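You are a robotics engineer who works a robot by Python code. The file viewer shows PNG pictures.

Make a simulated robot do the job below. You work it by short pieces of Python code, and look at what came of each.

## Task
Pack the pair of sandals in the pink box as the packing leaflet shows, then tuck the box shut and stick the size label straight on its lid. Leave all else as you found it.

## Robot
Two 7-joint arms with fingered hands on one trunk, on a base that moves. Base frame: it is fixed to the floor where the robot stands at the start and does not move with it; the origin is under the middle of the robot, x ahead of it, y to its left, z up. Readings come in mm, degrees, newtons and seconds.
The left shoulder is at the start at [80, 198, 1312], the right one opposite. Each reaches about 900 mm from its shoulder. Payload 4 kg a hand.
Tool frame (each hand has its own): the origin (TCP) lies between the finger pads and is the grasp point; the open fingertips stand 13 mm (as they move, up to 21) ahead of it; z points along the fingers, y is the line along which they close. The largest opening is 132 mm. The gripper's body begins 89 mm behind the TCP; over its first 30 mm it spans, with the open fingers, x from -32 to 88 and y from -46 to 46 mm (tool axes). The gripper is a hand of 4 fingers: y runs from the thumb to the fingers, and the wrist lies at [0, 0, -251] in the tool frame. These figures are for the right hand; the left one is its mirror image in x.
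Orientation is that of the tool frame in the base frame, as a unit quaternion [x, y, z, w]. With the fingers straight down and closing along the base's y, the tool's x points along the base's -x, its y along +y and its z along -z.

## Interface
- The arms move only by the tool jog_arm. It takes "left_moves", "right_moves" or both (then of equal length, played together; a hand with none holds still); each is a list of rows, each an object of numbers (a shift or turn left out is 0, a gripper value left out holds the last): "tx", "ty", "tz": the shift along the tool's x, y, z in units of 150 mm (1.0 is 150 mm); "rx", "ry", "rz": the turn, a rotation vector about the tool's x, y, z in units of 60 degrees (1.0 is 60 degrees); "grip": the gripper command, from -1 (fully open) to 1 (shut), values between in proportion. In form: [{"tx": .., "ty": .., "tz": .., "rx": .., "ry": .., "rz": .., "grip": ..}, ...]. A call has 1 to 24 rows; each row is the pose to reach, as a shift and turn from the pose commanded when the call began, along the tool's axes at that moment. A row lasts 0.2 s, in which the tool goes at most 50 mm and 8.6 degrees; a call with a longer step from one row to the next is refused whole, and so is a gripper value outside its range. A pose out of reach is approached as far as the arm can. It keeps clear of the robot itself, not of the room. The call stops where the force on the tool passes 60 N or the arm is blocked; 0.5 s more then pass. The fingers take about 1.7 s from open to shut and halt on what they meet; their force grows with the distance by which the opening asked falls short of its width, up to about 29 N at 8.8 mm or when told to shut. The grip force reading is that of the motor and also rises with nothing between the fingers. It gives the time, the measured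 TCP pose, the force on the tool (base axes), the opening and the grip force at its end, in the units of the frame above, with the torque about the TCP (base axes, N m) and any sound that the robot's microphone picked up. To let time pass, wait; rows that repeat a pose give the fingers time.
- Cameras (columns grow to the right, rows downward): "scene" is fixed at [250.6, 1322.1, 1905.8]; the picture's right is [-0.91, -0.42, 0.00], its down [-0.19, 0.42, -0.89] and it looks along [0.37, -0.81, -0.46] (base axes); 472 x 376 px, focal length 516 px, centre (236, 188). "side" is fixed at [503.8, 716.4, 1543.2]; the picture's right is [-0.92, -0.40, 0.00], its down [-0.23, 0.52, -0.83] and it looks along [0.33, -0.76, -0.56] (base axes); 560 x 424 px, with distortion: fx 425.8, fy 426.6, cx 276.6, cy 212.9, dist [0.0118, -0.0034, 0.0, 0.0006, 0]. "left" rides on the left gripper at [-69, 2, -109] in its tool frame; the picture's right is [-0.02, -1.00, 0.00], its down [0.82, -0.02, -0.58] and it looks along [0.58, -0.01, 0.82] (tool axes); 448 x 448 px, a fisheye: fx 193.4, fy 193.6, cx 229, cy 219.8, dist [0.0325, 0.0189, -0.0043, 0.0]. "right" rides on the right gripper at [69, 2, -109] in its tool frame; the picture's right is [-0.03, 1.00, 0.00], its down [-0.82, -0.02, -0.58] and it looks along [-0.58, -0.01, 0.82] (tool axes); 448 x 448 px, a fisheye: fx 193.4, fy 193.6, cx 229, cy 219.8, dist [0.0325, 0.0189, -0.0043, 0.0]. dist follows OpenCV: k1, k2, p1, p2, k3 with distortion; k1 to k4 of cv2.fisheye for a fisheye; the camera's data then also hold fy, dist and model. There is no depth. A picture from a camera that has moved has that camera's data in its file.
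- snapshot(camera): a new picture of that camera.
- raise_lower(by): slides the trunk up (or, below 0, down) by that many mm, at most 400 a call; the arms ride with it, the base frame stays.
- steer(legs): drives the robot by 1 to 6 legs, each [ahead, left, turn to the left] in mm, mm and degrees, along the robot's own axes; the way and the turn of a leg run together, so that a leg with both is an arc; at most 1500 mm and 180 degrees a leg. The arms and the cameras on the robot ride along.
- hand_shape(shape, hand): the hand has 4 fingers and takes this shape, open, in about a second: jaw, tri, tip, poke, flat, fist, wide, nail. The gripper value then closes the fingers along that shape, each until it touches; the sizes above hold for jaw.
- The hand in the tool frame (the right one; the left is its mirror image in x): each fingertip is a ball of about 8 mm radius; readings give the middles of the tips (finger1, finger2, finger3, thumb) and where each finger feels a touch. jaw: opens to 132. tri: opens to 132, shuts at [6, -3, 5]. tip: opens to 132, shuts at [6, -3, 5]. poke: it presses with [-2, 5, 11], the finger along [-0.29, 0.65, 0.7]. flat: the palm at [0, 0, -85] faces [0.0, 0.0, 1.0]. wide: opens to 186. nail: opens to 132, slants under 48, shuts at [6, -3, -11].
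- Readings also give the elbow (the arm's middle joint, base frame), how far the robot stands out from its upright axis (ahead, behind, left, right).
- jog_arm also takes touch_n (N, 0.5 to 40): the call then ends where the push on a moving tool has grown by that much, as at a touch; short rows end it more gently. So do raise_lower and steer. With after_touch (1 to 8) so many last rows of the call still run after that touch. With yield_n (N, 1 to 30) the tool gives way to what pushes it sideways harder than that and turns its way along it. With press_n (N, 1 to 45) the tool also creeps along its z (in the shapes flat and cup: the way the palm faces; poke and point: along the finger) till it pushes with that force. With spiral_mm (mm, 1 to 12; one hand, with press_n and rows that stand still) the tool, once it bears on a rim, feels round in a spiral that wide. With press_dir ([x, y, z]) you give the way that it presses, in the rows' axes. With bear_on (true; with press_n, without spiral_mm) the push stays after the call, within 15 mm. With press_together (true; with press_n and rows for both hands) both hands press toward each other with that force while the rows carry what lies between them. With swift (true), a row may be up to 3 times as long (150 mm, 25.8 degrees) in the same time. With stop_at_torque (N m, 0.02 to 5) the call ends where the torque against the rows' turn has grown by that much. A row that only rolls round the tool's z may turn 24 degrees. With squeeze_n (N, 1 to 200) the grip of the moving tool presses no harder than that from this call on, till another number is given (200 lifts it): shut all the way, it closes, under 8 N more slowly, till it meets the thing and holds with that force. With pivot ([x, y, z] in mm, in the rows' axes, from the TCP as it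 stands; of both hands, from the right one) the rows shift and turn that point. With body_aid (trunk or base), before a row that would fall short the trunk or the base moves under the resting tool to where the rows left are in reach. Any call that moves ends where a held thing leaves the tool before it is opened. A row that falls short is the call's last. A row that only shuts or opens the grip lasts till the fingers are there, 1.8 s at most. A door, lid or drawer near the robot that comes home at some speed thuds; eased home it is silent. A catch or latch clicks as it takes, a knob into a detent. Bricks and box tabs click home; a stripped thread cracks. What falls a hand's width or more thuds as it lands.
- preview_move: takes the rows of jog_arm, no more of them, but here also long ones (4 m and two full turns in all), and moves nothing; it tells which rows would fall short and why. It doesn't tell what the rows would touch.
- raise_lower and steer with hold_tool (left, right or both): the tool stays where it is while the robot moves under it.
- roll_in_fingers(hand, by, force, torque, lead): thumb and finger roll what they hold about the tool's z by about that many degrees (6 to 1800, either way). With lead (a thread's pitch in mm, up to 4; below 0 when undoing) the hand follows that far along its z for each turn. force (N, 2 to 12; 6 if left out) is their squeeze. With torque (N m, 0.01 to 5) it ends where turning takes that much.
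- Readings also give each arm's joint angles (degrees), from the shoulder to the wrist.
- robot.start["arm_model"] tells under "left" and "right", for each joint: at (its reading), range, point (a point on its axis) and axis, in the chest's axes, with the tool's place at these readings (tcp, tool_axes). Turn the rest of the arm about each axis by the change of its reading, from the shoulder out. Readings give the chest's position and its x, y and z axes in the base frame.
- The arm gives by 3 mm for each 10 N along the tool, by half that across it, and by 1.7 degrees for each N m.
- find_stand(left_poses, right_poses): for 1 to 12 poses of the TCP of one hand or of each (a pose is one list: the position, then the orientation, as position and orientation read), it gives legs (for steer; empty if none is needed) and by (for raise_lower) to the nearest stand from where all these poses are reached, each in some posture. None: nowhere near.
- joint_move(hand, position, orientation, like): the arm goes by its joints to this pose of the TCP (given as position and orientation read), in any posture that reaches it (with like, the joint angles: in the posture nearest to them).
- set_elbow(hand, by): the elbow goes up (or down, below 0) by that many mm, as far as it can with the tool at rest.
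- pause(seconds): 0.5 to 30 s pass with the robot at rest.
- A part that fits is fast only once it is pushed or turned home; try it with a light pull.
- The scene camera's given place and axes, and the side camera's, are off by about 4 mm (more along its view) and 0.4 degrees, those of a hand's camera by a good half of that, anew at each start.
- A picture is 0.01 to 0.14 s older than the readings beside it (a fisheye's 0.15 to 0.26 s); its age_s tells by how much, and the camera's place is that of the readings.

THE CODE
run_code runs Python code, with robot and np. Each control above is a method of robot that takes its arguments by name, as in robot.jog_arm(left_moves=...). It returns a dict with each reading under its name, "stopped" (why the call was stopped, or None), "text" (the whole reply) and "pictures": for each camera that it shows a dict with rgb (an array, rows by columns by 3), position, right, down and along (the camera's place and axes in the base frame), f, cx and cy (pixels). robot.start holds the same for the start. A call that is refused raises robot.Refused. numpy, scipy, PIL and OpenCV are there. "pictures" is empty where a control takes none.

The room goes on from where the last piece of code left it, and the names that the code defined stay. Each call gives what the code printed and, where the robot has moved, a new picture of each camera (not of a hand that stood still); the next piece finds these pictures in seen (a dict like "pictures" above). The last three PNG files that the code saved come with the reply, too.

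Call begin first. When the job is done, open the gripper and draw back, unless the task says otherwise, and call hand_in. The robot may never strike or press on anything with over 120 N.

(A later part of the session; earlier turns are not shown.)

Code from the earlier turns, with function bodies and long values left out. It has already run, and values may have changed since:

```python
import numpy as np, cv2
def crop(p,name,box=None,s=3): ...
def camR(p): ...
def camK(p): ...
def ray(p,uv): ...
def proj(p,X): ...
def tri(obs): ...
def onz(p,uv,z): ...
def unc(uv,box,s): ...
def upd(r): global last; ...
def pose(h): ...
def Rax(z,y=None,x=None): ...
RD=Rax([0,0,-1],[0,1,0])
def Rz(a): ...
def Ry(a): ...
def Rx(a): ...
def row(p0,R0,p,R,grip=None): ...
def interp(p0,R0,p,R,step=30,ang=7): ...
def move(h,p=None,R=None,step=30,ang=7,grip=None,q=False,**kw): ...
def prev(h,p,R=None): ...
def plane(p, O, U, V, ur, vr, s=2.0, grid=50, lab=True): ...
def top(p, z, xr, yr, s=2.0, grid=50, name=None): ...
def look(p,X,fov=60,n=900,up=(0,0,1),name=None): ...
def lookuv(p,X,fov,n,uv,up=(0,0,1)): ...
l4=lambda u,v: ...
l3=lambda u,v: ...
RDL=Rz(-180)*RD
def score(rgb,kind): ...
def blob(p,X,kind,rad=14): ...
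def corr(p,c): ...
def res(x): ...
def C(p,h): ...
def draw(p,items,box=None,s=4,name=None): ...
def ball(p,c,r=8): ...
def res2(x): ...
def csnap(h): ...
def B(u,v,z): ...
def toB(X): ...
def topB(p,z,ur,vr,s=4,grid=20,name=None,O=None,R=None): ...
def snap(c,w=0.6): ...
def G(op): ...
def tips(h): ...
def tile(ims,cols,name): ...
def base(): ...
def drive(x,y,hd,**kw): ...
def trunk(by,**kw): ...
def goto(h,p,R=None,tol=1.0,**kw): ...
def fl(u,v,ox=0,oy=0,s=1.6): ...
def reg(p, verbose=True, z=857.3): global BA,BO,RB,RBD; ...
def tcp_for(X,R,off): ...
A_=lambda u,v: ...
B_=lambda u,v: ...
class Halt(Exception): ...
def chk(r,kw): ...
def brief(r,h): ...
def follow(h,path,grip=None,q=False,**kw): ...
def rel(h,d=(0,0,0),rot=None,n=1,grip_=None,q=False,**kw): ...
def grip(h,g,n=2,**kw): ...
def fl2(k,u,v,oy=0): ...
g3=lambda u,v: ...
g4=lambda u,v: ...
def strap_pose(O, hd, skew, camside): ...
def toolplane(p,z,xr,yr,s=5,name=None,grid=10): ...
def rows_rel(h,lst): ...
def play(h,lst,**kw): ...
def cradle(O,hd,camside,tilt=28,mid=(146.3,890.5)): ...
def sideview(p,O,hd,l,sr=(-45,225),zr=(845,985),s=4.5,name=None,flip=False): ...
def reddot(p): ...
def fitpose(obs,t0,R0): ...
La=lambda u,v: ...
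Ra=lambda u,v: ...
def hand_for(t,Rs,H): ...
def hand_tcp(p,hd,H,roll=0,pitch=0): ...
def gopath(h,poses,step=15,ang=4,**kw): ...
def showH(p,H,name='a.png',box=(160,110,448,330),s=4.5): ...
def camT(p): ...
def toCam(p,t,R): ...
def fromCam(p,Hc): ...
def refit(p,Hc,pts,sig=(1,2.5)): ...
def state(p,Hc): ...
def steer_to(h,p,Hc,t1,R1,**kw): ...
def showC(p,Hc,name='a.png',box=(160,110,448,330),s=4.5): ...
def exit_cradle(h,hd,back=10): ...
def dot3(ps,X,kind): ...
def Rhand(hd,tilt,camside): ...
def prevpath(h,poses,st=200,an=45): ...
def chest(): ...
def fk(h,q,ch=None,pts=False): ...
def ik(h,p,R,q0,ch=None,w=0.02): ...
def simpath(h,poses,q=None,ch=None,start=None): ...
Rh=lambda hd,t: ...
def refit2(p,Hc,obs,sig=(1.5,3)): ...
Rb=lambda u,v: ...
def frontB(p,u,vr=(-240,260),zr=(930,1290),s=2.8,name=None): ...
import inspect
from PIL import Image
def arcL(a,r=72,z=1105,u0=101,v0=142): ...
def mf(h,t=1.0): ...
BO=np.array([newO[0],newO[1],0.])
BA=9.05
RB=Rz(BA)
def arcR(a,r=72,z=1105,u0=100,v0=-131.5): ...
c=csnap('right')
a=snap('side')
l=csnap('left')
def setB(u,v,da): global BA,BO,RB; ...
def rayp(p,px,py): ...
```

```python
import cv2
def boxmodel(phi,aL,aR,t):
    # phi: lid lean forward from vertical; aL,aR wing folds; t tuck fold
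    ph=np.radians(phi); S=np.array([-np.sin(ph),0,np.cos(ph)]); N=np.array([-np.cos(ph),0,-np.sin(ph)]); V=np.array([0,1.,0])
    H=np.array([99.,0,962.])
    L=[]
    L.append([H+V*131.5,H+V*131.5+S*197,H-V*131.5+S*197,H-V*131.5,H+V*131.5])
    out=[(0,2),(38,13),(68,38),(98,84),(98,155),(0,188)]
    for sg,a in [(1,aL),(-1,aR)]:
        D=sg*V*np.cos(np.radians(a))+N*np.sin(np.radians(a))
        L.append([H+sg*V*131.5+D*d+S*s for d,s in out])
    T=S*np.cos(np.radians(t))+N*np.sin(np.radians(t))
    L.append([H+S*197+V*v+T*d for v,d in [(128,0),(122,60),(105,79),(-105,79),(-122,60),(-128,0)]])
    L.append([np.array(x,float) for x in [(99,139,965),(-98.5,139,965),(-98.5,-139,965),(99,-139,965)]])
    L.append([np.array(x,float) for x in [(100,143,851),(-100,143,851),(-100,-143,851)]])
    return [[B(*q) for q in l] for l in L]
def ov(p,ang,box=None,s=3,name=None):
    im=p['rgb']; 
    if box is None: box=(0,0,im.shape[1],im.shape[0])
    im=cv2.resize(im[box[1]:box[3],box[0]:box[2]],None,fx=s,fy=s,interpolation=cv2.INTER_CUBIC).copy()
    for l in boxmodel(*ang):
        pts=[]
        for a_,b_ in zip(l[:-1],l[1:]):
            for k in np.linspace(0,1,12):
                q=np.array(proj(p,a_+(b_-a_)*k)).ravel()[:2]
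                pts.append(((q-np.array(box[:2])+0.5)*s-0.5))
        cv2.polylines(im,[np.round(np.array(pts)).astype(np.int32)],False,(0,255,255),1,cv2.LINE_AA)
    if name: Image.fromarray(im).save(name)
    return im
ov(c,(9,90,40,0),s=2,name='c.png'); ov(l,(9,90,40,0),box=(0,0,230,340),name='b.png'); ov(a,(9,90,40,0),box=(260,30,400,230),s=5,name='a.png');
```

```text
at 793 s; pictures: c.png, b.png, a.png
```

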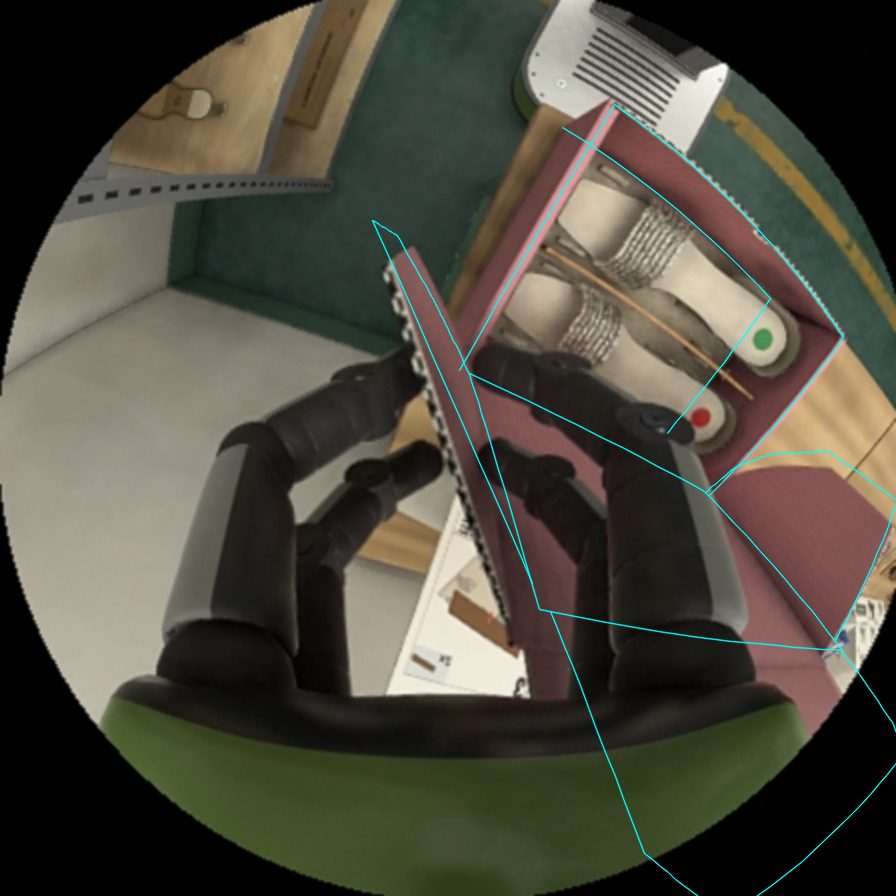

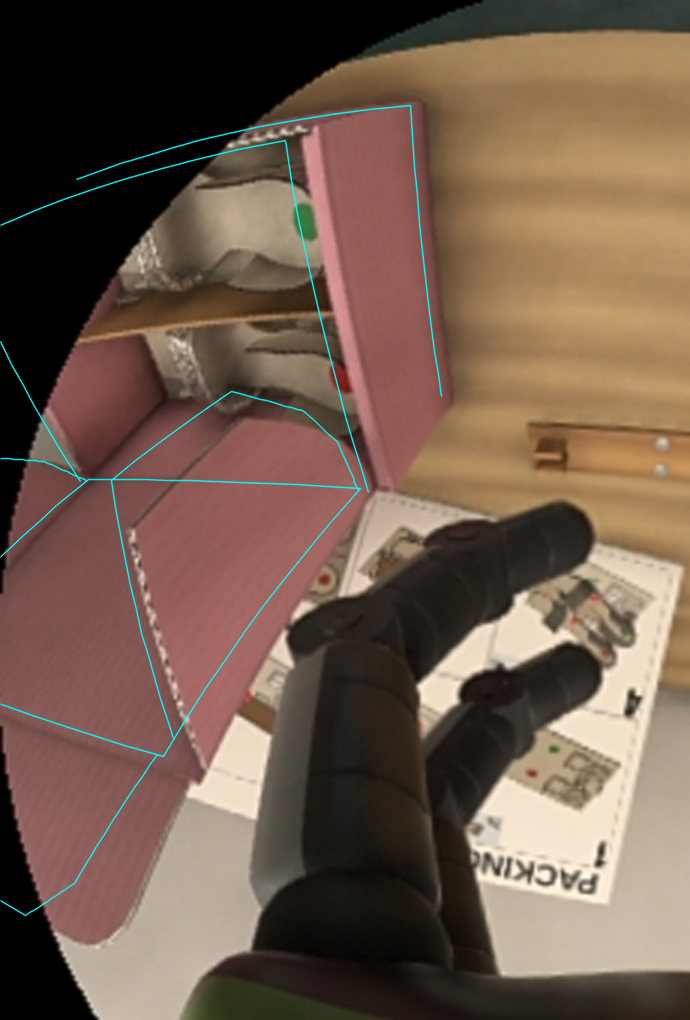

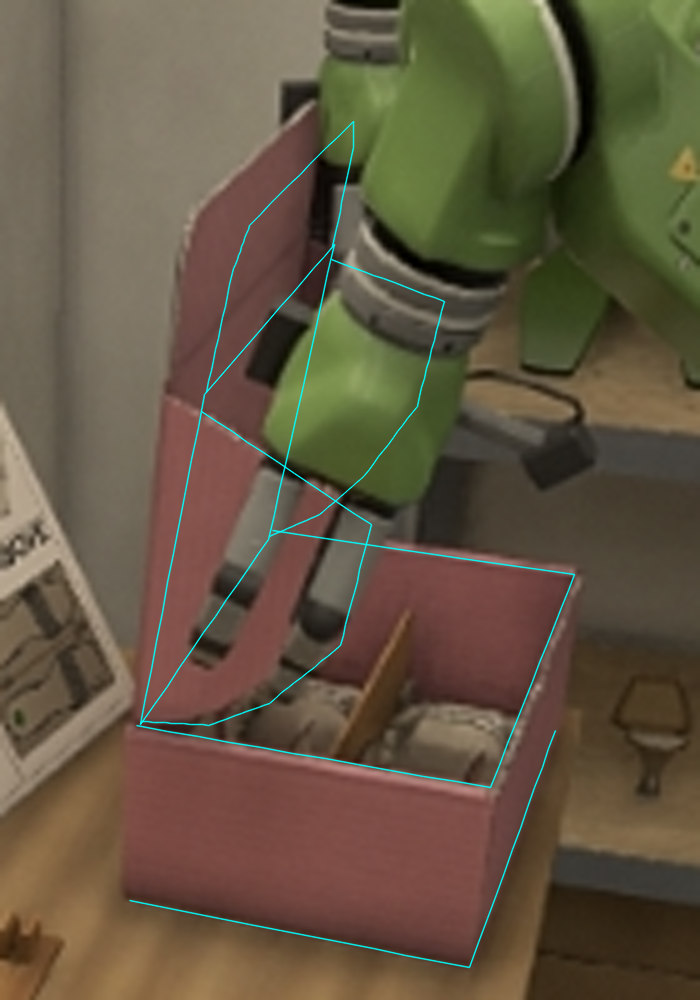

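```python
Rdr=Rz(BA+90)*RD
grip('right',G(18),n=3)
gopath('right',[arcR(50,u0=91)],step=6,ang=3,touch_n=4)
mf('right')
grip('right',G(14),n=3)
for a0,a1 in [(50,70),(70,90)]:
    gopath('right',[arcR(a,u0=91+(a-50)*0.1) for a in np.arange(a0+4,a1+.1,4)],step=10,touch_n=4)
    mf('right')
c=csnap('right'); a=snap('side')
ov(c,(3,90,85,0),s=2,name='c.png')
topB(c,965,(-170,150),(-200,180),s=3,grid=20,name='a.png')
ov(a,(3,90,85,0),box=(260,30,400,230),s=5,name='b.png');
```

```text
right p [ 873.4 -545.8 1104.9] z [ 0.  0. -1.] y [-0.53  0.85 -0.  ] F [0.5 0.1 0.2] M [0.   0.01 0.02] open 19.0 gf 0.1 
    touch [None, None, None, [21.3, -11.0, 4.4]]
right p [ 849.5 -564.2 1103.8] z [ 0. -0. -1.] y [-0.69  0.72 -0.  ] F [ 1.3 -0.2  1. ] M [0.   0.03 0.  ] open 19.0 gf 0.1 
    touch [None, None, None, [19.3, -10.7, 6.3]]
  mean [0.84, -0.6, 0.31] M [-0.04, 0.04, 0.02] op 17.6 touch [None, None, None, [18.8, -10.3, 6.3]]
right p [ 850.5 -564.5 1104.3] z [ 0. -0. -1.] y [-0.69  0.72 -0.  ] F [ 1.3 -0.9 -0.2] M [ 0.01 -0.05  0.  ] open 14.6 gf 0.0 
    touch [None, None, None, [20.9, -11.7, 6.8]]
right p [ 836.9 -545.  1104.2] z [ 0. -0. -1.] y [-0.41  0.91 -0.  ] F [-0.4 -2.2 -0.2] M [ 0.   -0.02  0.04] open 14.5 gf 0.1 
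    touch [None, None, None, [19.4, -7.7, 5.8]]
  mean [0.48, -1.49, 0.07] M [-0.02, 0.0, 0.02] op 15.9 touch [None, None, None, [19.3, -8.3, 4.6]]
right p [ 833.8 -519.9 1106.7] z [-0. -0. -1.] y [-0.06  1.    0.  ] F [ 0.1 -1.2 -0.4] M [-0.03  0.01  0.02] open 17.0 gf 0.0 
    touch [None, None, None, [19.0, -8.5, 6.1]]
  mean [-0.19, -1.16, 0.22] M [0.06, 0.0, 0.03] op 14.6 touch [None, None, None, [18.9, -8.0, 4.9]]
at 806 s; pictures: scene, right, side, c.png, a.png, b.png
```

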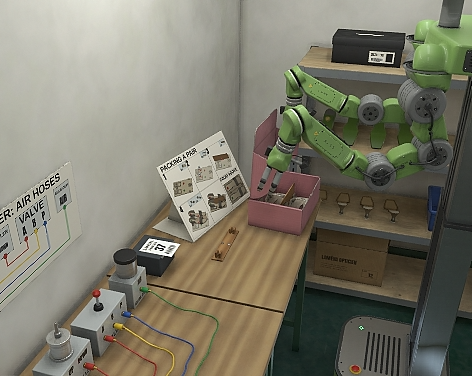

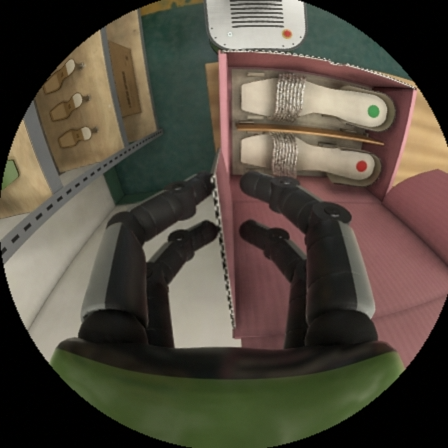

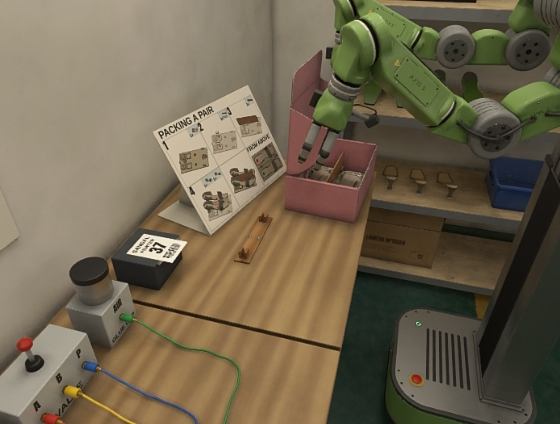

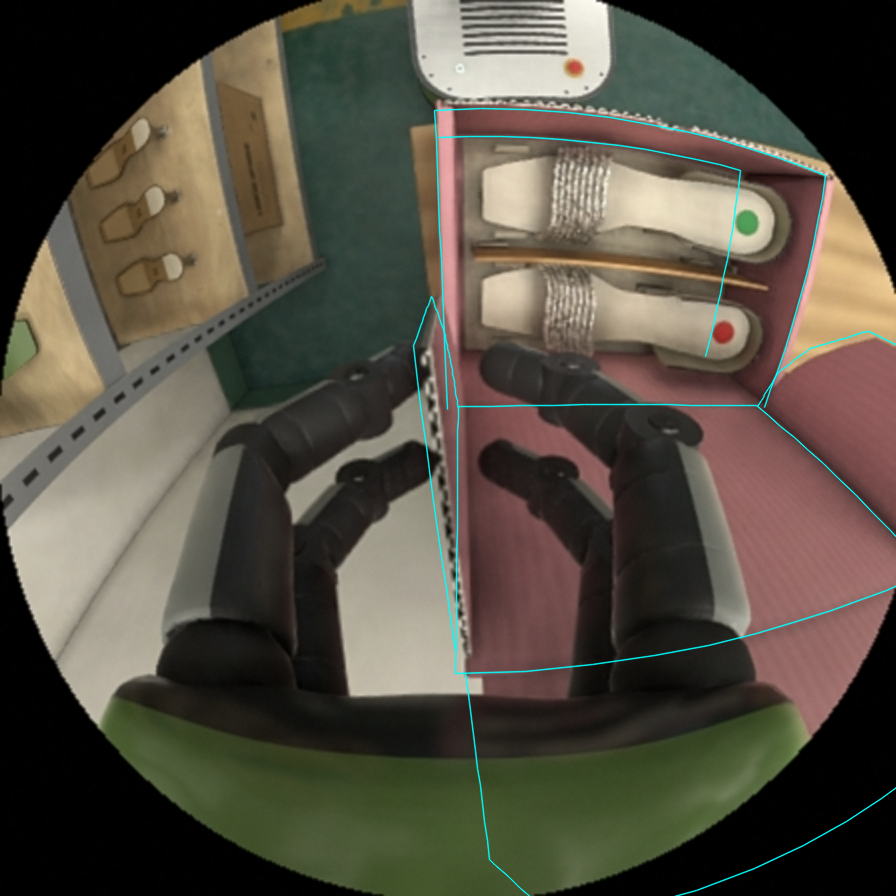

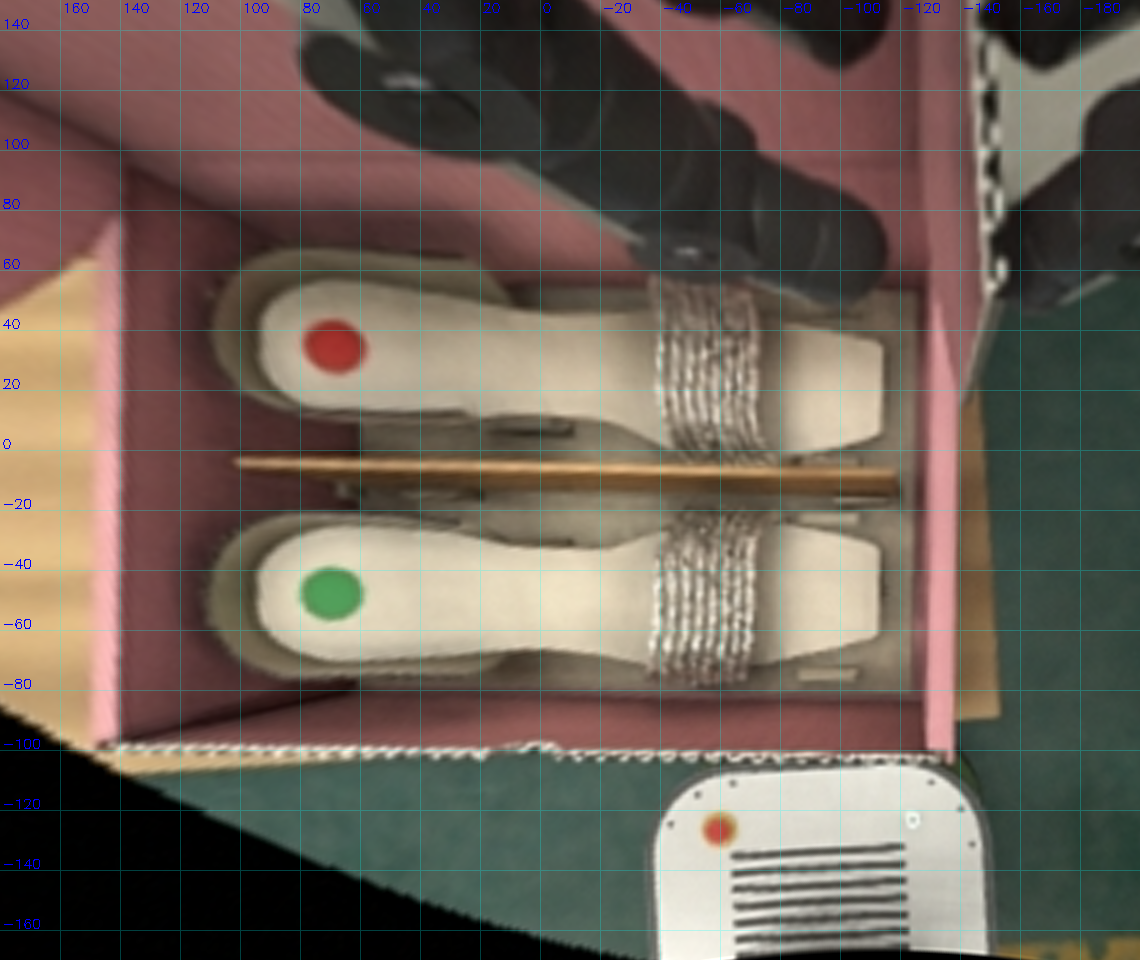

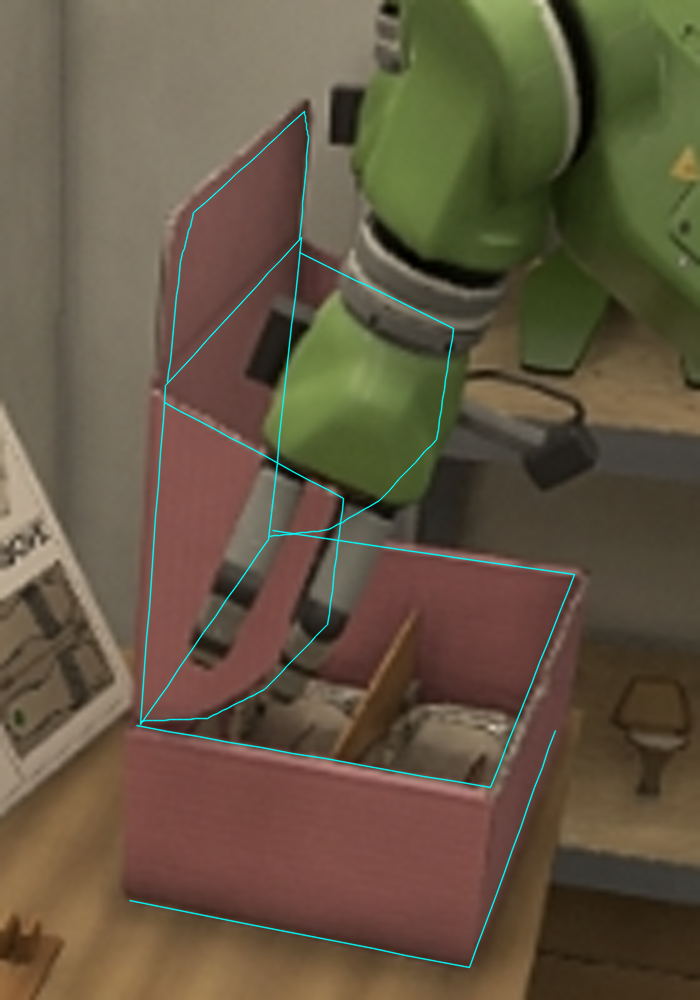

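```python
setB(-2.5,5,-0.8); Rdr=Rz(BA+90)*RD
gopath('right',[arcR(a,u0=100,v0=-134) for a in np.arange(93,123.1,3)],step=10,touch_n=4)
mf('right'); print(toB(pose('right')[0]))
gopath('right',[arcR(a,u0=100,v0=-134) for a in np.arange(119,100,-3)],step=10)
grip('right',G(36),n=3)
gopath('right',[arcR(a,u0=99,v0=-132) for a in [96,93,90]],step=10)
mf('right')
c=csnap('right')
topB(c,1125,(-30,130),(-180,-100),s=6,grid=10,name='a.png')
topB(c,965,(-150,150),(-180,200),s=3,grid=20,name='b.png')
```

```text
box [ 799.8  -385.57    0.  ] 2.950000000000001
right p [ 845.7 -478.9 1105. ] z [-0. -0. -1.] y [ 0.5   0.87 -0.  ] F [-1.2 -1.2  0.5] M [ 0.04 -0.01  0.03] open 15.6 gf 0.1 
    touch [None, None, None, [18.6, -9.0, 5.1]]
  mean [0.03, -1.33, 0.07] M [0.0, -0.02, 0.01] op 14.9 touch [None, None, None, [18.4, -8.3, 5.7]]
[  41.04  -95.57 1105.  ]
right p [ 834.5 -503.  1102.7] z [-0.    0.01 -1.  ] y [0.14 0.99 0.01] F [ 0.6  0.2 -0.2] M [ 0.   -0.01  0.  ] open 16.0 gf 0.0 
    touch [None, None, None, [18.4, -7.3, 5.2]]
right p [ 834.1 -502.6 1104.7] z [-0.    0.01 -1.  ] y [0.14 0.99 0.01] F [-0.5 -0.7  0. ] M [ 0.   -0.02 -0.01] open 36.3 gf 0.0 
    touch [None, None, None, [19.9, -18.8, 5.2]]
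right p [ 834.9 -515.6 1103.7] z [ 0.  0. -1.] y [-0.05  1.    0.  ] F [ 0.5  0.5 -0.1] M [ 0.    0.02 -0.04] open 35.7 gf 0.0 
  mean [-0.14, -0.07, 0.01] M [0.02, -0.02, 0.0] op 36.5 touch None
at 816 s; pictures: scene, right, side, a.png, b.png
```

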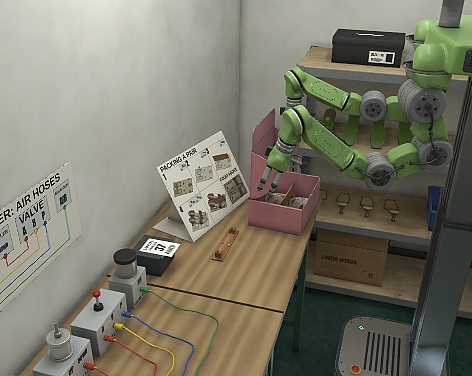

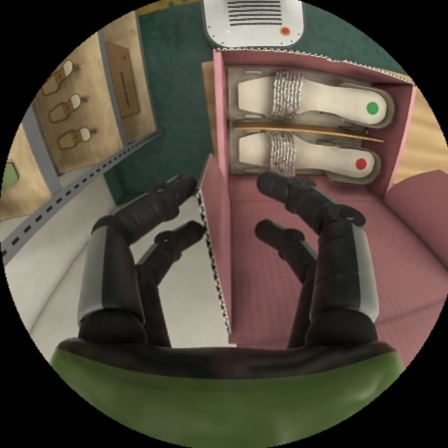

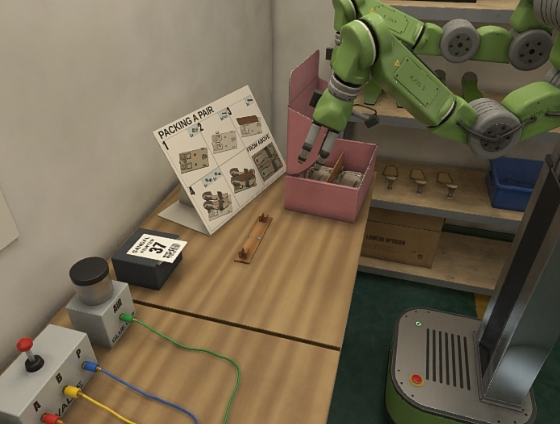

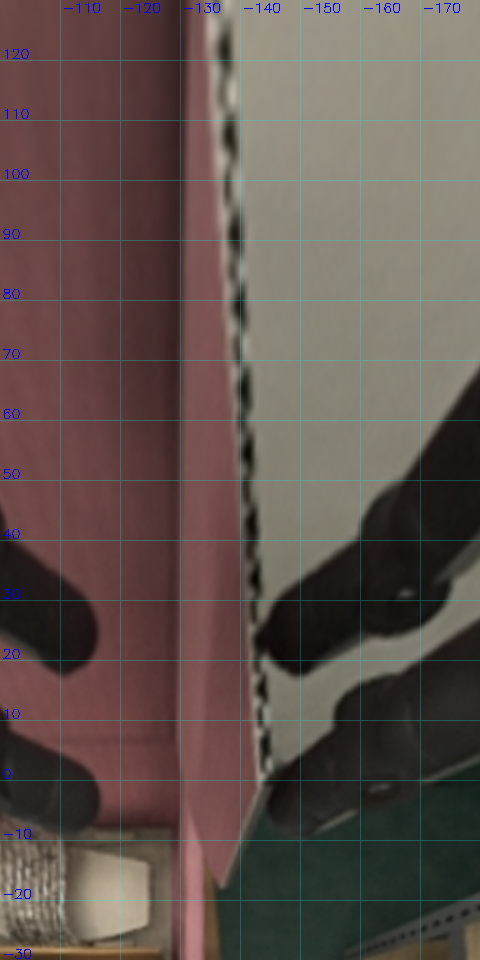

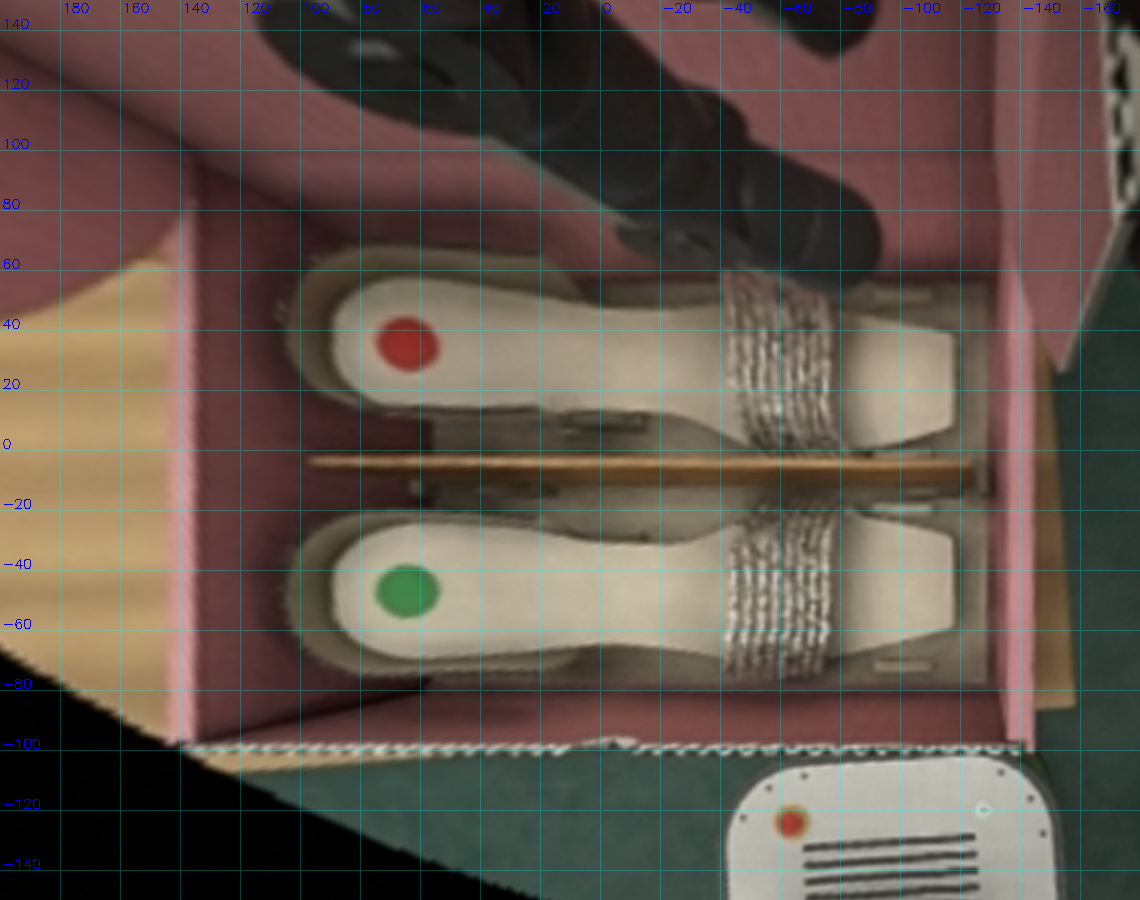

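```python
grip('right',G(12),n=3)
gopath('right',[arcR(a,u0=100,v0=-134) for a in np.arange(94,130.1,3)],step=10,touch_n=4)
mf('right'); print(toB(pose('right')[0]))
c=csnap('right'); ov(c,(0,90,122,0),s=2,name='c.png')
gopath('right',[arcR(a,u0=100,v0=-134) for a in np.arange(126,100,-3)],step=10)
grip('right',G(36),n=3)
gopath('right',[arcR(a,u0=99,v0=-132) for a in [96,93,90]],step=10)
mf('right')
c=csnap('right')
topB(c,1125,(-30,130),(-180,-100),s=6,grid=10,name='a.png')
topB(c,965,(-150,150),(-180,200),s=3,grid=20,name='b.png')
```

```text
right p [ 834.7 -515.4 1103.7] z [ 0.01  0.   -1.  ] y [-0.05  1.    0.  ] F [-0.6  0.3  0. ] M [0.   0.   0.01] open 11.2 gf 0.1 STOP: stopped in row 3 (right hand): the held thing left the tool; the commanded pose is now the measured one
right p [ 848.9 -471.1 1107.6] z [-0. -0. -1.] y [ 0.6  0.8 -0. ] F [-0.2 -1.2  0.7] M [0.01 0.06 0.02] open 11.7 gf 0.1 
    touch [None, None, None, [18.4, -6.7, 4.9]]
  mean [-0.18, -1.3, 0.45] M [0.02, 0.0, 0.0] op 12.8 touch [None, None, None, [19.6, -7.1, 5.2]]
[  44.63  -87.95 1107.6 ]
right p [ 834.7 -502.5 1105. ] z [ 0.  0. -1.] y [0.16 0.99 0.  ] F [ 0.2 -0.4  0.3] M [-0.01 -0.03  0.  ] open 12.1 gf 0.1 
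    touch [None, None, None, [19.5, -6.8, 4.8]]
right p [ 834.7 -502.3 1104.9] z [ 0.  0. -1.] y [0.16 0.99 0.  ] F [ 1.3 -1.4 -0.5] M [ 0.02 -0.01 -0.03] open 35.1 gf 0.1 
right p [ 834.2 -515.7 1105.1] z [-0.01  0.   -1.  ] y [-0.05  1.    0.  ] F [-0.2  0.  -0.7] M [-0.03  0.    0.01] open 35.1 gf 0.0 
  mean [0.02, -0.34, -0.13] M [0.03, -0.03, 0.01] op 35.1 touch None
at 829 s; pictures: scene, side, c.png, a.png, b.png
```

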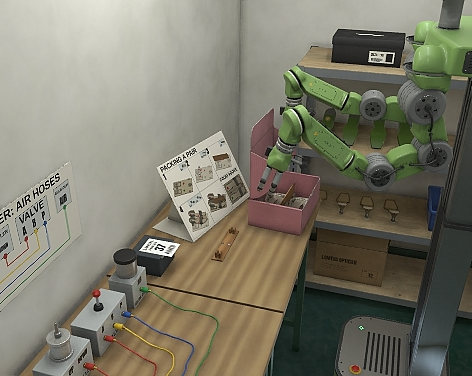

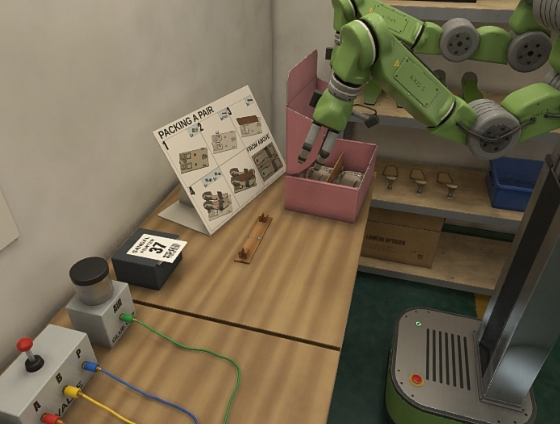

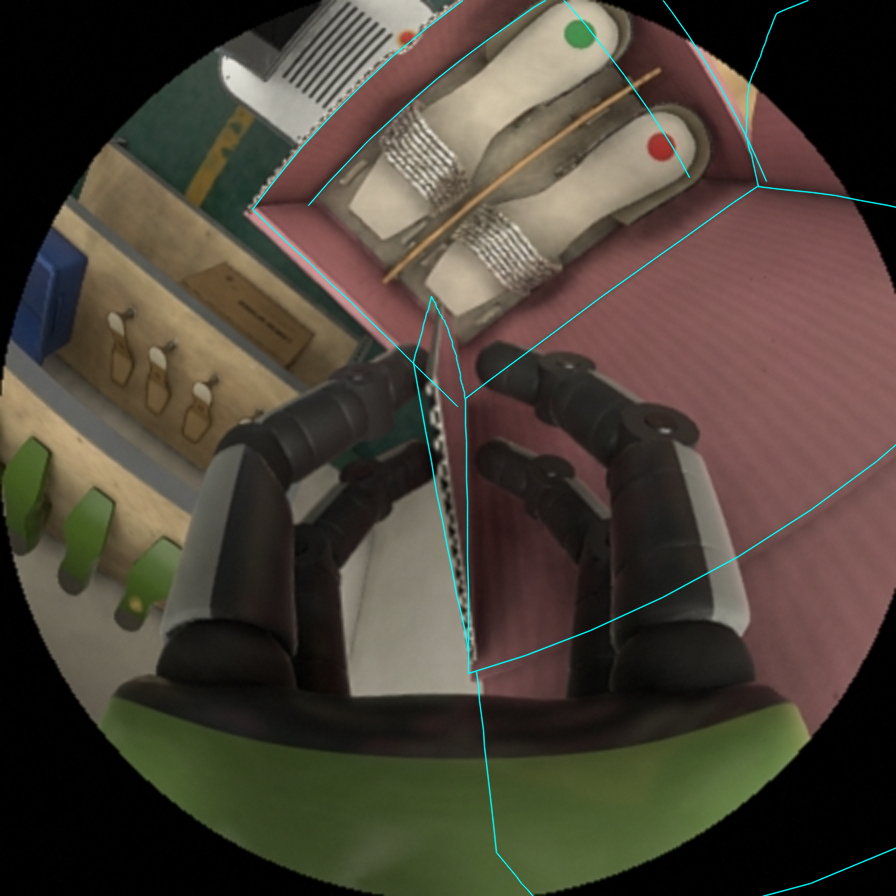

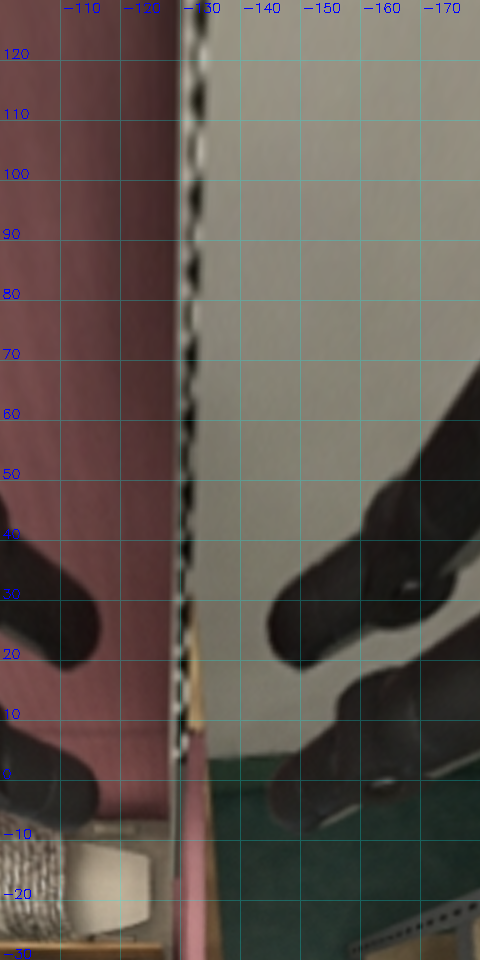

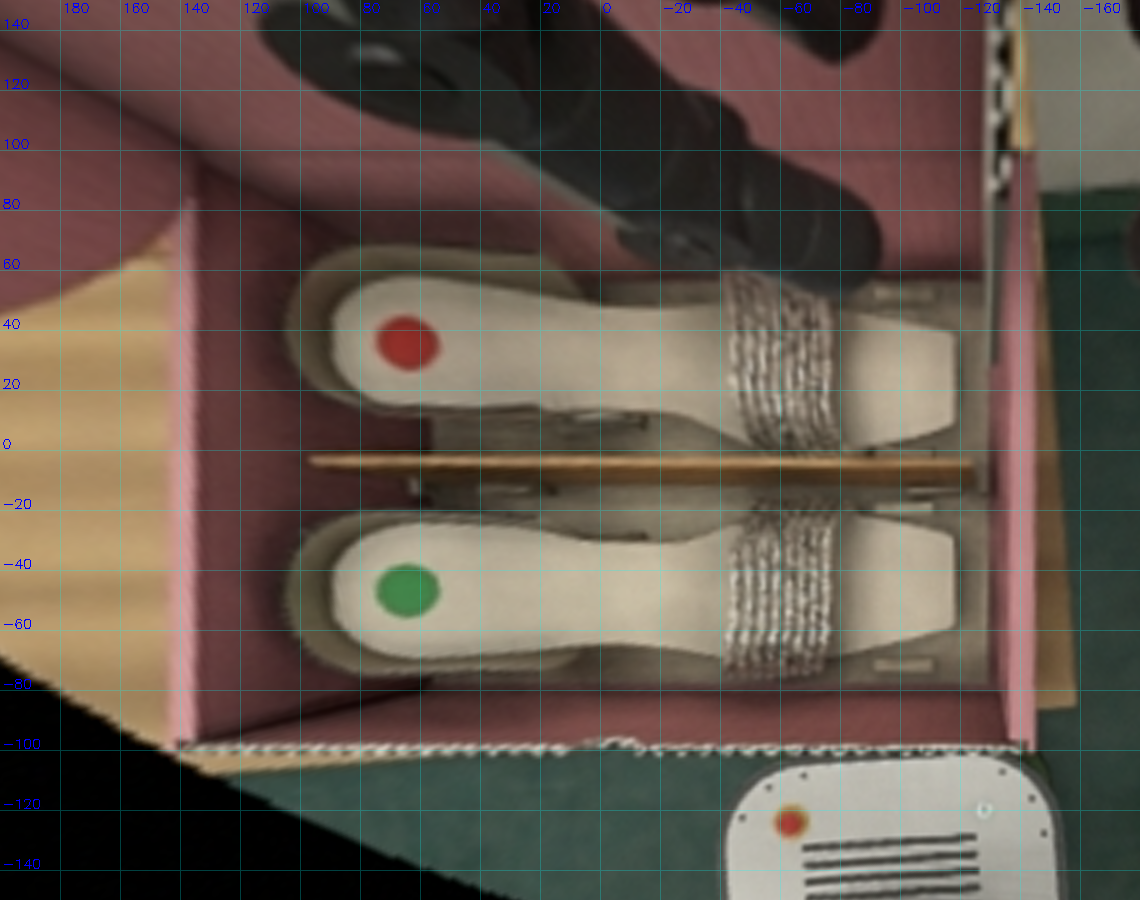

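```python
print(chest()[0],toB(pose('right')[0]))
def lidpt(phi,t,d,v,L=195.,off=0):
    ph=np.radians(phi); ps=np.radians(phi+t)
    u=99-L*np.sin(ph)-d*np.sin(ps)+off*np.cos(ps); z=962+L*np.cos(ph)+d*np.cos(ps)+off*np.sin(ps)
    return B(u,v,z)
def RfR(a): return RB*Ry(-a)*Rz(90)*RD
def RfL(a): return RB*Ry(-a)*Rz(-90)*RDL
def flappose(phi,t,a,v,Rf,d=63):
    R=Rf(a); return (lidpt(phi,t,d,v)-R.apply([0,0,5]),R)
pR,RR=pose('right')
ex=[(B(0,-132,1110),RB*Ry(-10)*RD),(B(-40,-132,1110),RB*Ry(-20)*RD),(B(-40,-120,1230),RB*Ry(-40)*Rz(30)*RD),(B(20,-70,1290),RfR(45))]
seq=[(-3,0,30),(10,10,30),(15,30,45),(12,55,65),(8,75,80),(5,95,90),(5,105,95)]
prevpath('right',ex+[(B(100,-50,1270),RfR(30))]+[flappose(*s,-50,RfR) for s in seq])
prevpath('left',[(B(0,250,1250),RB*Ry(-40)*Rz(-45)*RDL),(B(20,100,1290),RfL(45)),(B(100,50,1270),RfL(30))]+[flappose(*s,50,RfL) for s in seq])
```

```text
[ 297.5 -418.7 1429.2] [  27.97 -131.55 1105.2 ]
[1, 2, 3, 5, 6, 7, 8, 9, 10, 11, 12, 13] every row is in reach
[2, 4, 5, 6, 7, 8, 9, 10, 11, 12] every row is in reach
at 829 s; pictures: scene, side
```

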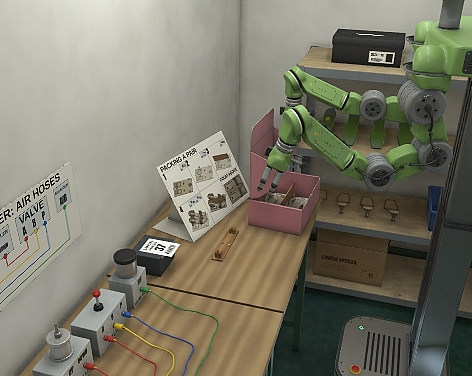

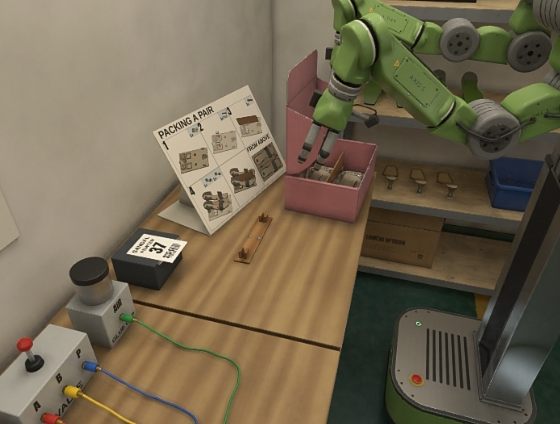

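```python
gopath('right',[(B(0,-132,1110),RB*Ry(-10)*RD),(B(-40,-132,1110),RB*Ry(-20)*RD)],step=12,touch_n=4)
gopath('right',[(B(-40,-120,1230),RB*Ry(-40)*Rz(30)*RD),(B(10,-60,1280),RfR(45))],step=25,ang=7)
RLv=RB*Rx(-55)*Rz(-90)*RDL
print(RLv.as_matrix().round(2))
prevpath('left',[(B(0,330,1130),RB*Rz(-45)*RDL),(B(10,340,1130),RLv)])
```

```text
right p [ 765.8 -519.7 1110.7] z [ 0.34  0.02 -0.94] y [-0.05  1.    0.  ] F [-0.1  0.7  0.4] M [0.03 0.   0.01] open 35.1 gf 0.1 
right p [ 812.3 -445.6 1278.3] z [ 0.71  0.04 -0.71] y [-0.7  -0.04 -0.71] F [-0.1  0.8 -0.5] M [0.   0.   0.02] open 35.1 gf 0.0 
[[ 0.03 -1.    0.04]
 [-0.57 -0.05 -0.82]
 [ 0.82  0.   -0.57]]
[2, 4] left hand would fall short: row 4 (row 4: joint 4, 6 at its end (1 is at the shoulder); short by 3.0 mm and 11.0 degrees; no clear posture reaches the last pose from here; it does with the base 0.0 mm ahead and 100.0 to the left; it does with the tool turned by [0.0, -9.0, 12.0] degrees about the base axes; with body_aid the robot looks for a place from which the rows are in reach)
at 837 s; pictures: scene, right, side
```

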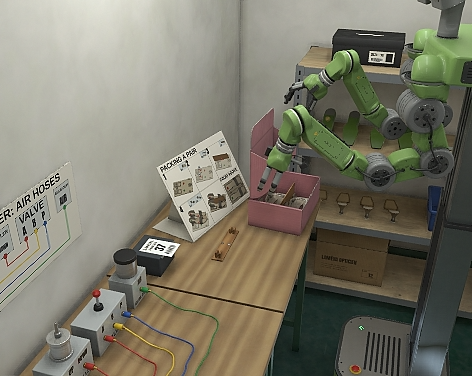

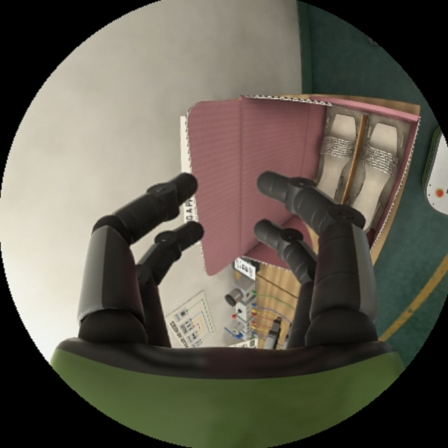

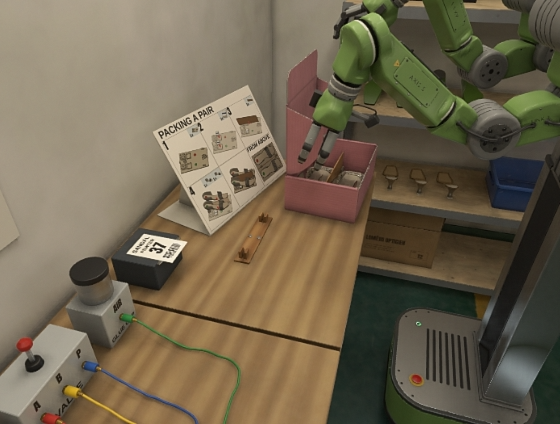

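```python
RLv=RB*Rz(20)*Rx(-50)*Rz(-90)*RDL
path=[(B(-20,330,1110),RB*Ry(-10)*Rz(-45)*RDL),(B(-40,300,1090),RLv)]
prevpath('left',path)
gopath('left',path,step=25,ang=7)
l=csnap('left'); c=csnap('right'); a=snap('side')
ov(l,(-3,90,91,0),s=2,name='a.png'); ov(c,(-3,90,91,0),s=2,name='b.png');
```

```text
[2, 4] every row is in reach
left p [ 743.4  -87.  1091.7] z [ 0.3  -0.71 -0.64] y [-0.92 -0.39 -0.01] F [ 0.6  0.  -0.3] M [ 0.   -0.01  0.01] open 36.5 gf 0.0
at 842 s; pictures: scene, left, side, a.png, b.png
```

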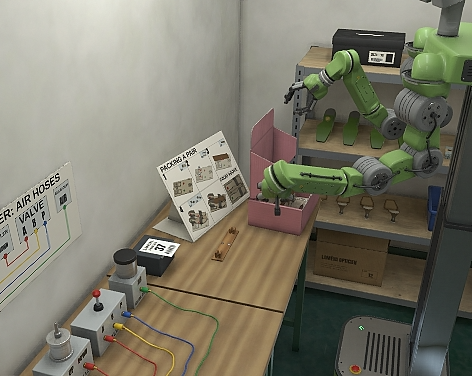

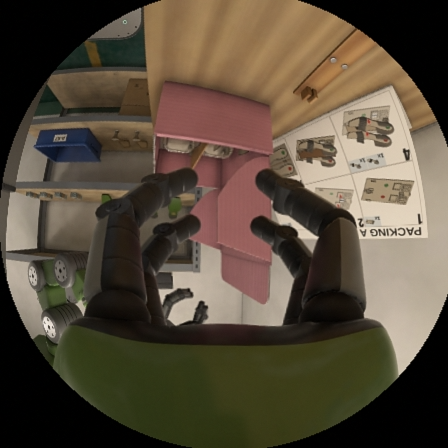

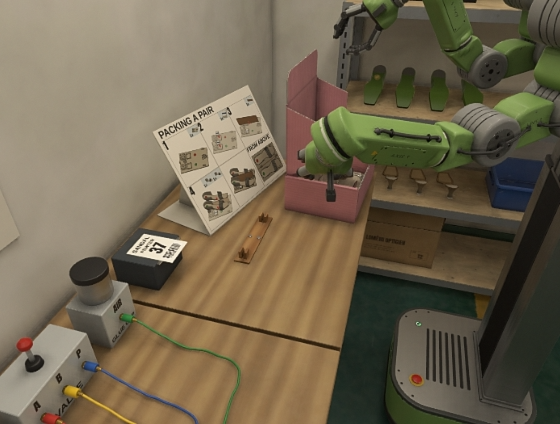

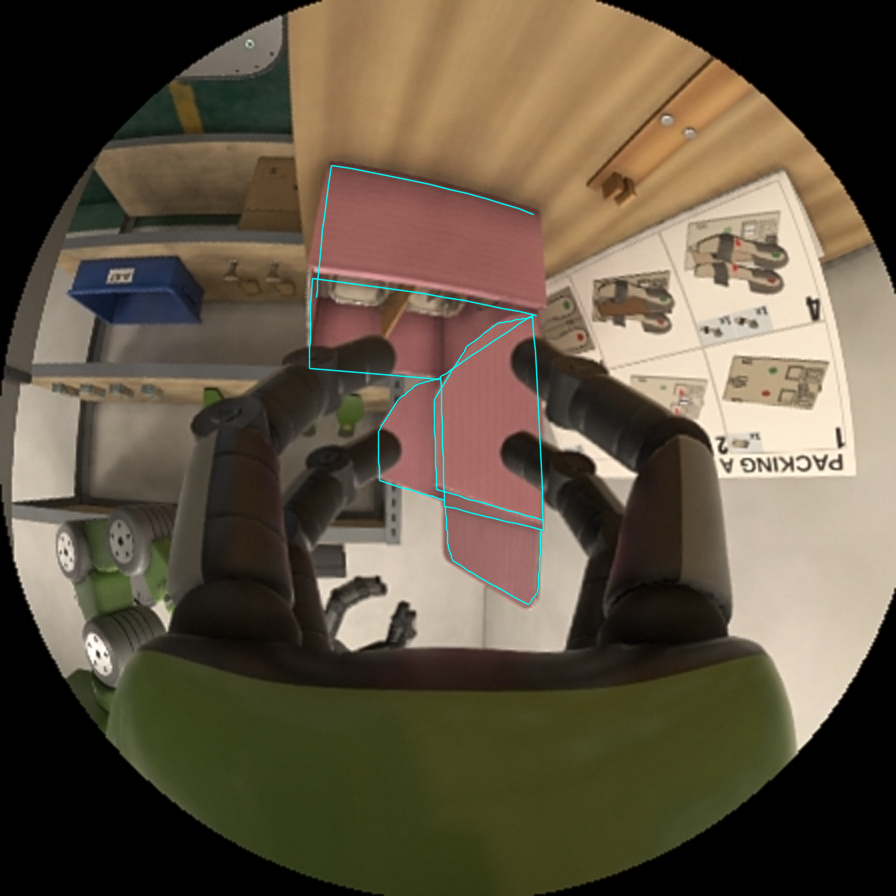

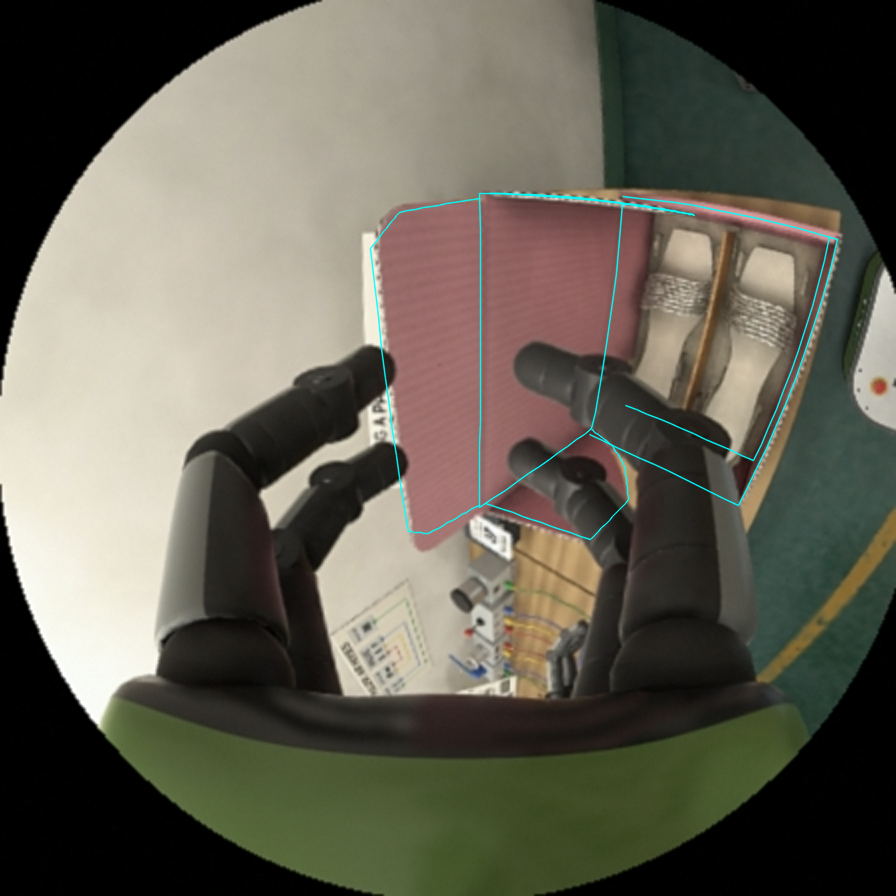

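```python
VV=-45
p0,R0=flappose(-2.5,0,28,VV,RfR,d=62)
gopath('right',[(B(70,VV,1285),RfR(35)),(p0+np.array([0,0,55]),R0)],step=20,ang=5)
gopath('right',[(p0,R0)],step=8,touch_n=3)
print(toB(pose('right')[0]),toB(p0))
l=csnap('left'); c=csnap('right'); a=snap('side')
ov(l,(-2.5,90,91,0),box=(130,130,330,330),s=4,name='a.png'); ov(c,(-2.5,90,91,0),s=2,name='b.png'); crop(a,'c.png',(250,0,420,150),5)
```

```text
right p [ 908.4 -425.  1278.6] z [ 0.47  0.03 -0.88] y [-0.88 -0.05 -0.47] F [ 0.2 -0.5  0.4] M [ 0.02  0.   -0.01] open 35.1 gf 0.1 
right p [ 911.6 -425.3 1221.5] z [ 0.47  0.03 -0.88] y [-0.88 -0.05 -0.47] F [-0.1  0.   0.6] M [0.   0.   0.01] open 35.1 gf 0.1 
[ 109.61  -45.43 1221.5 ] [ 107.86  -45.   1223.17]
at 848 s; pictures: scene, right, side, a.png, b.png, c.png
```

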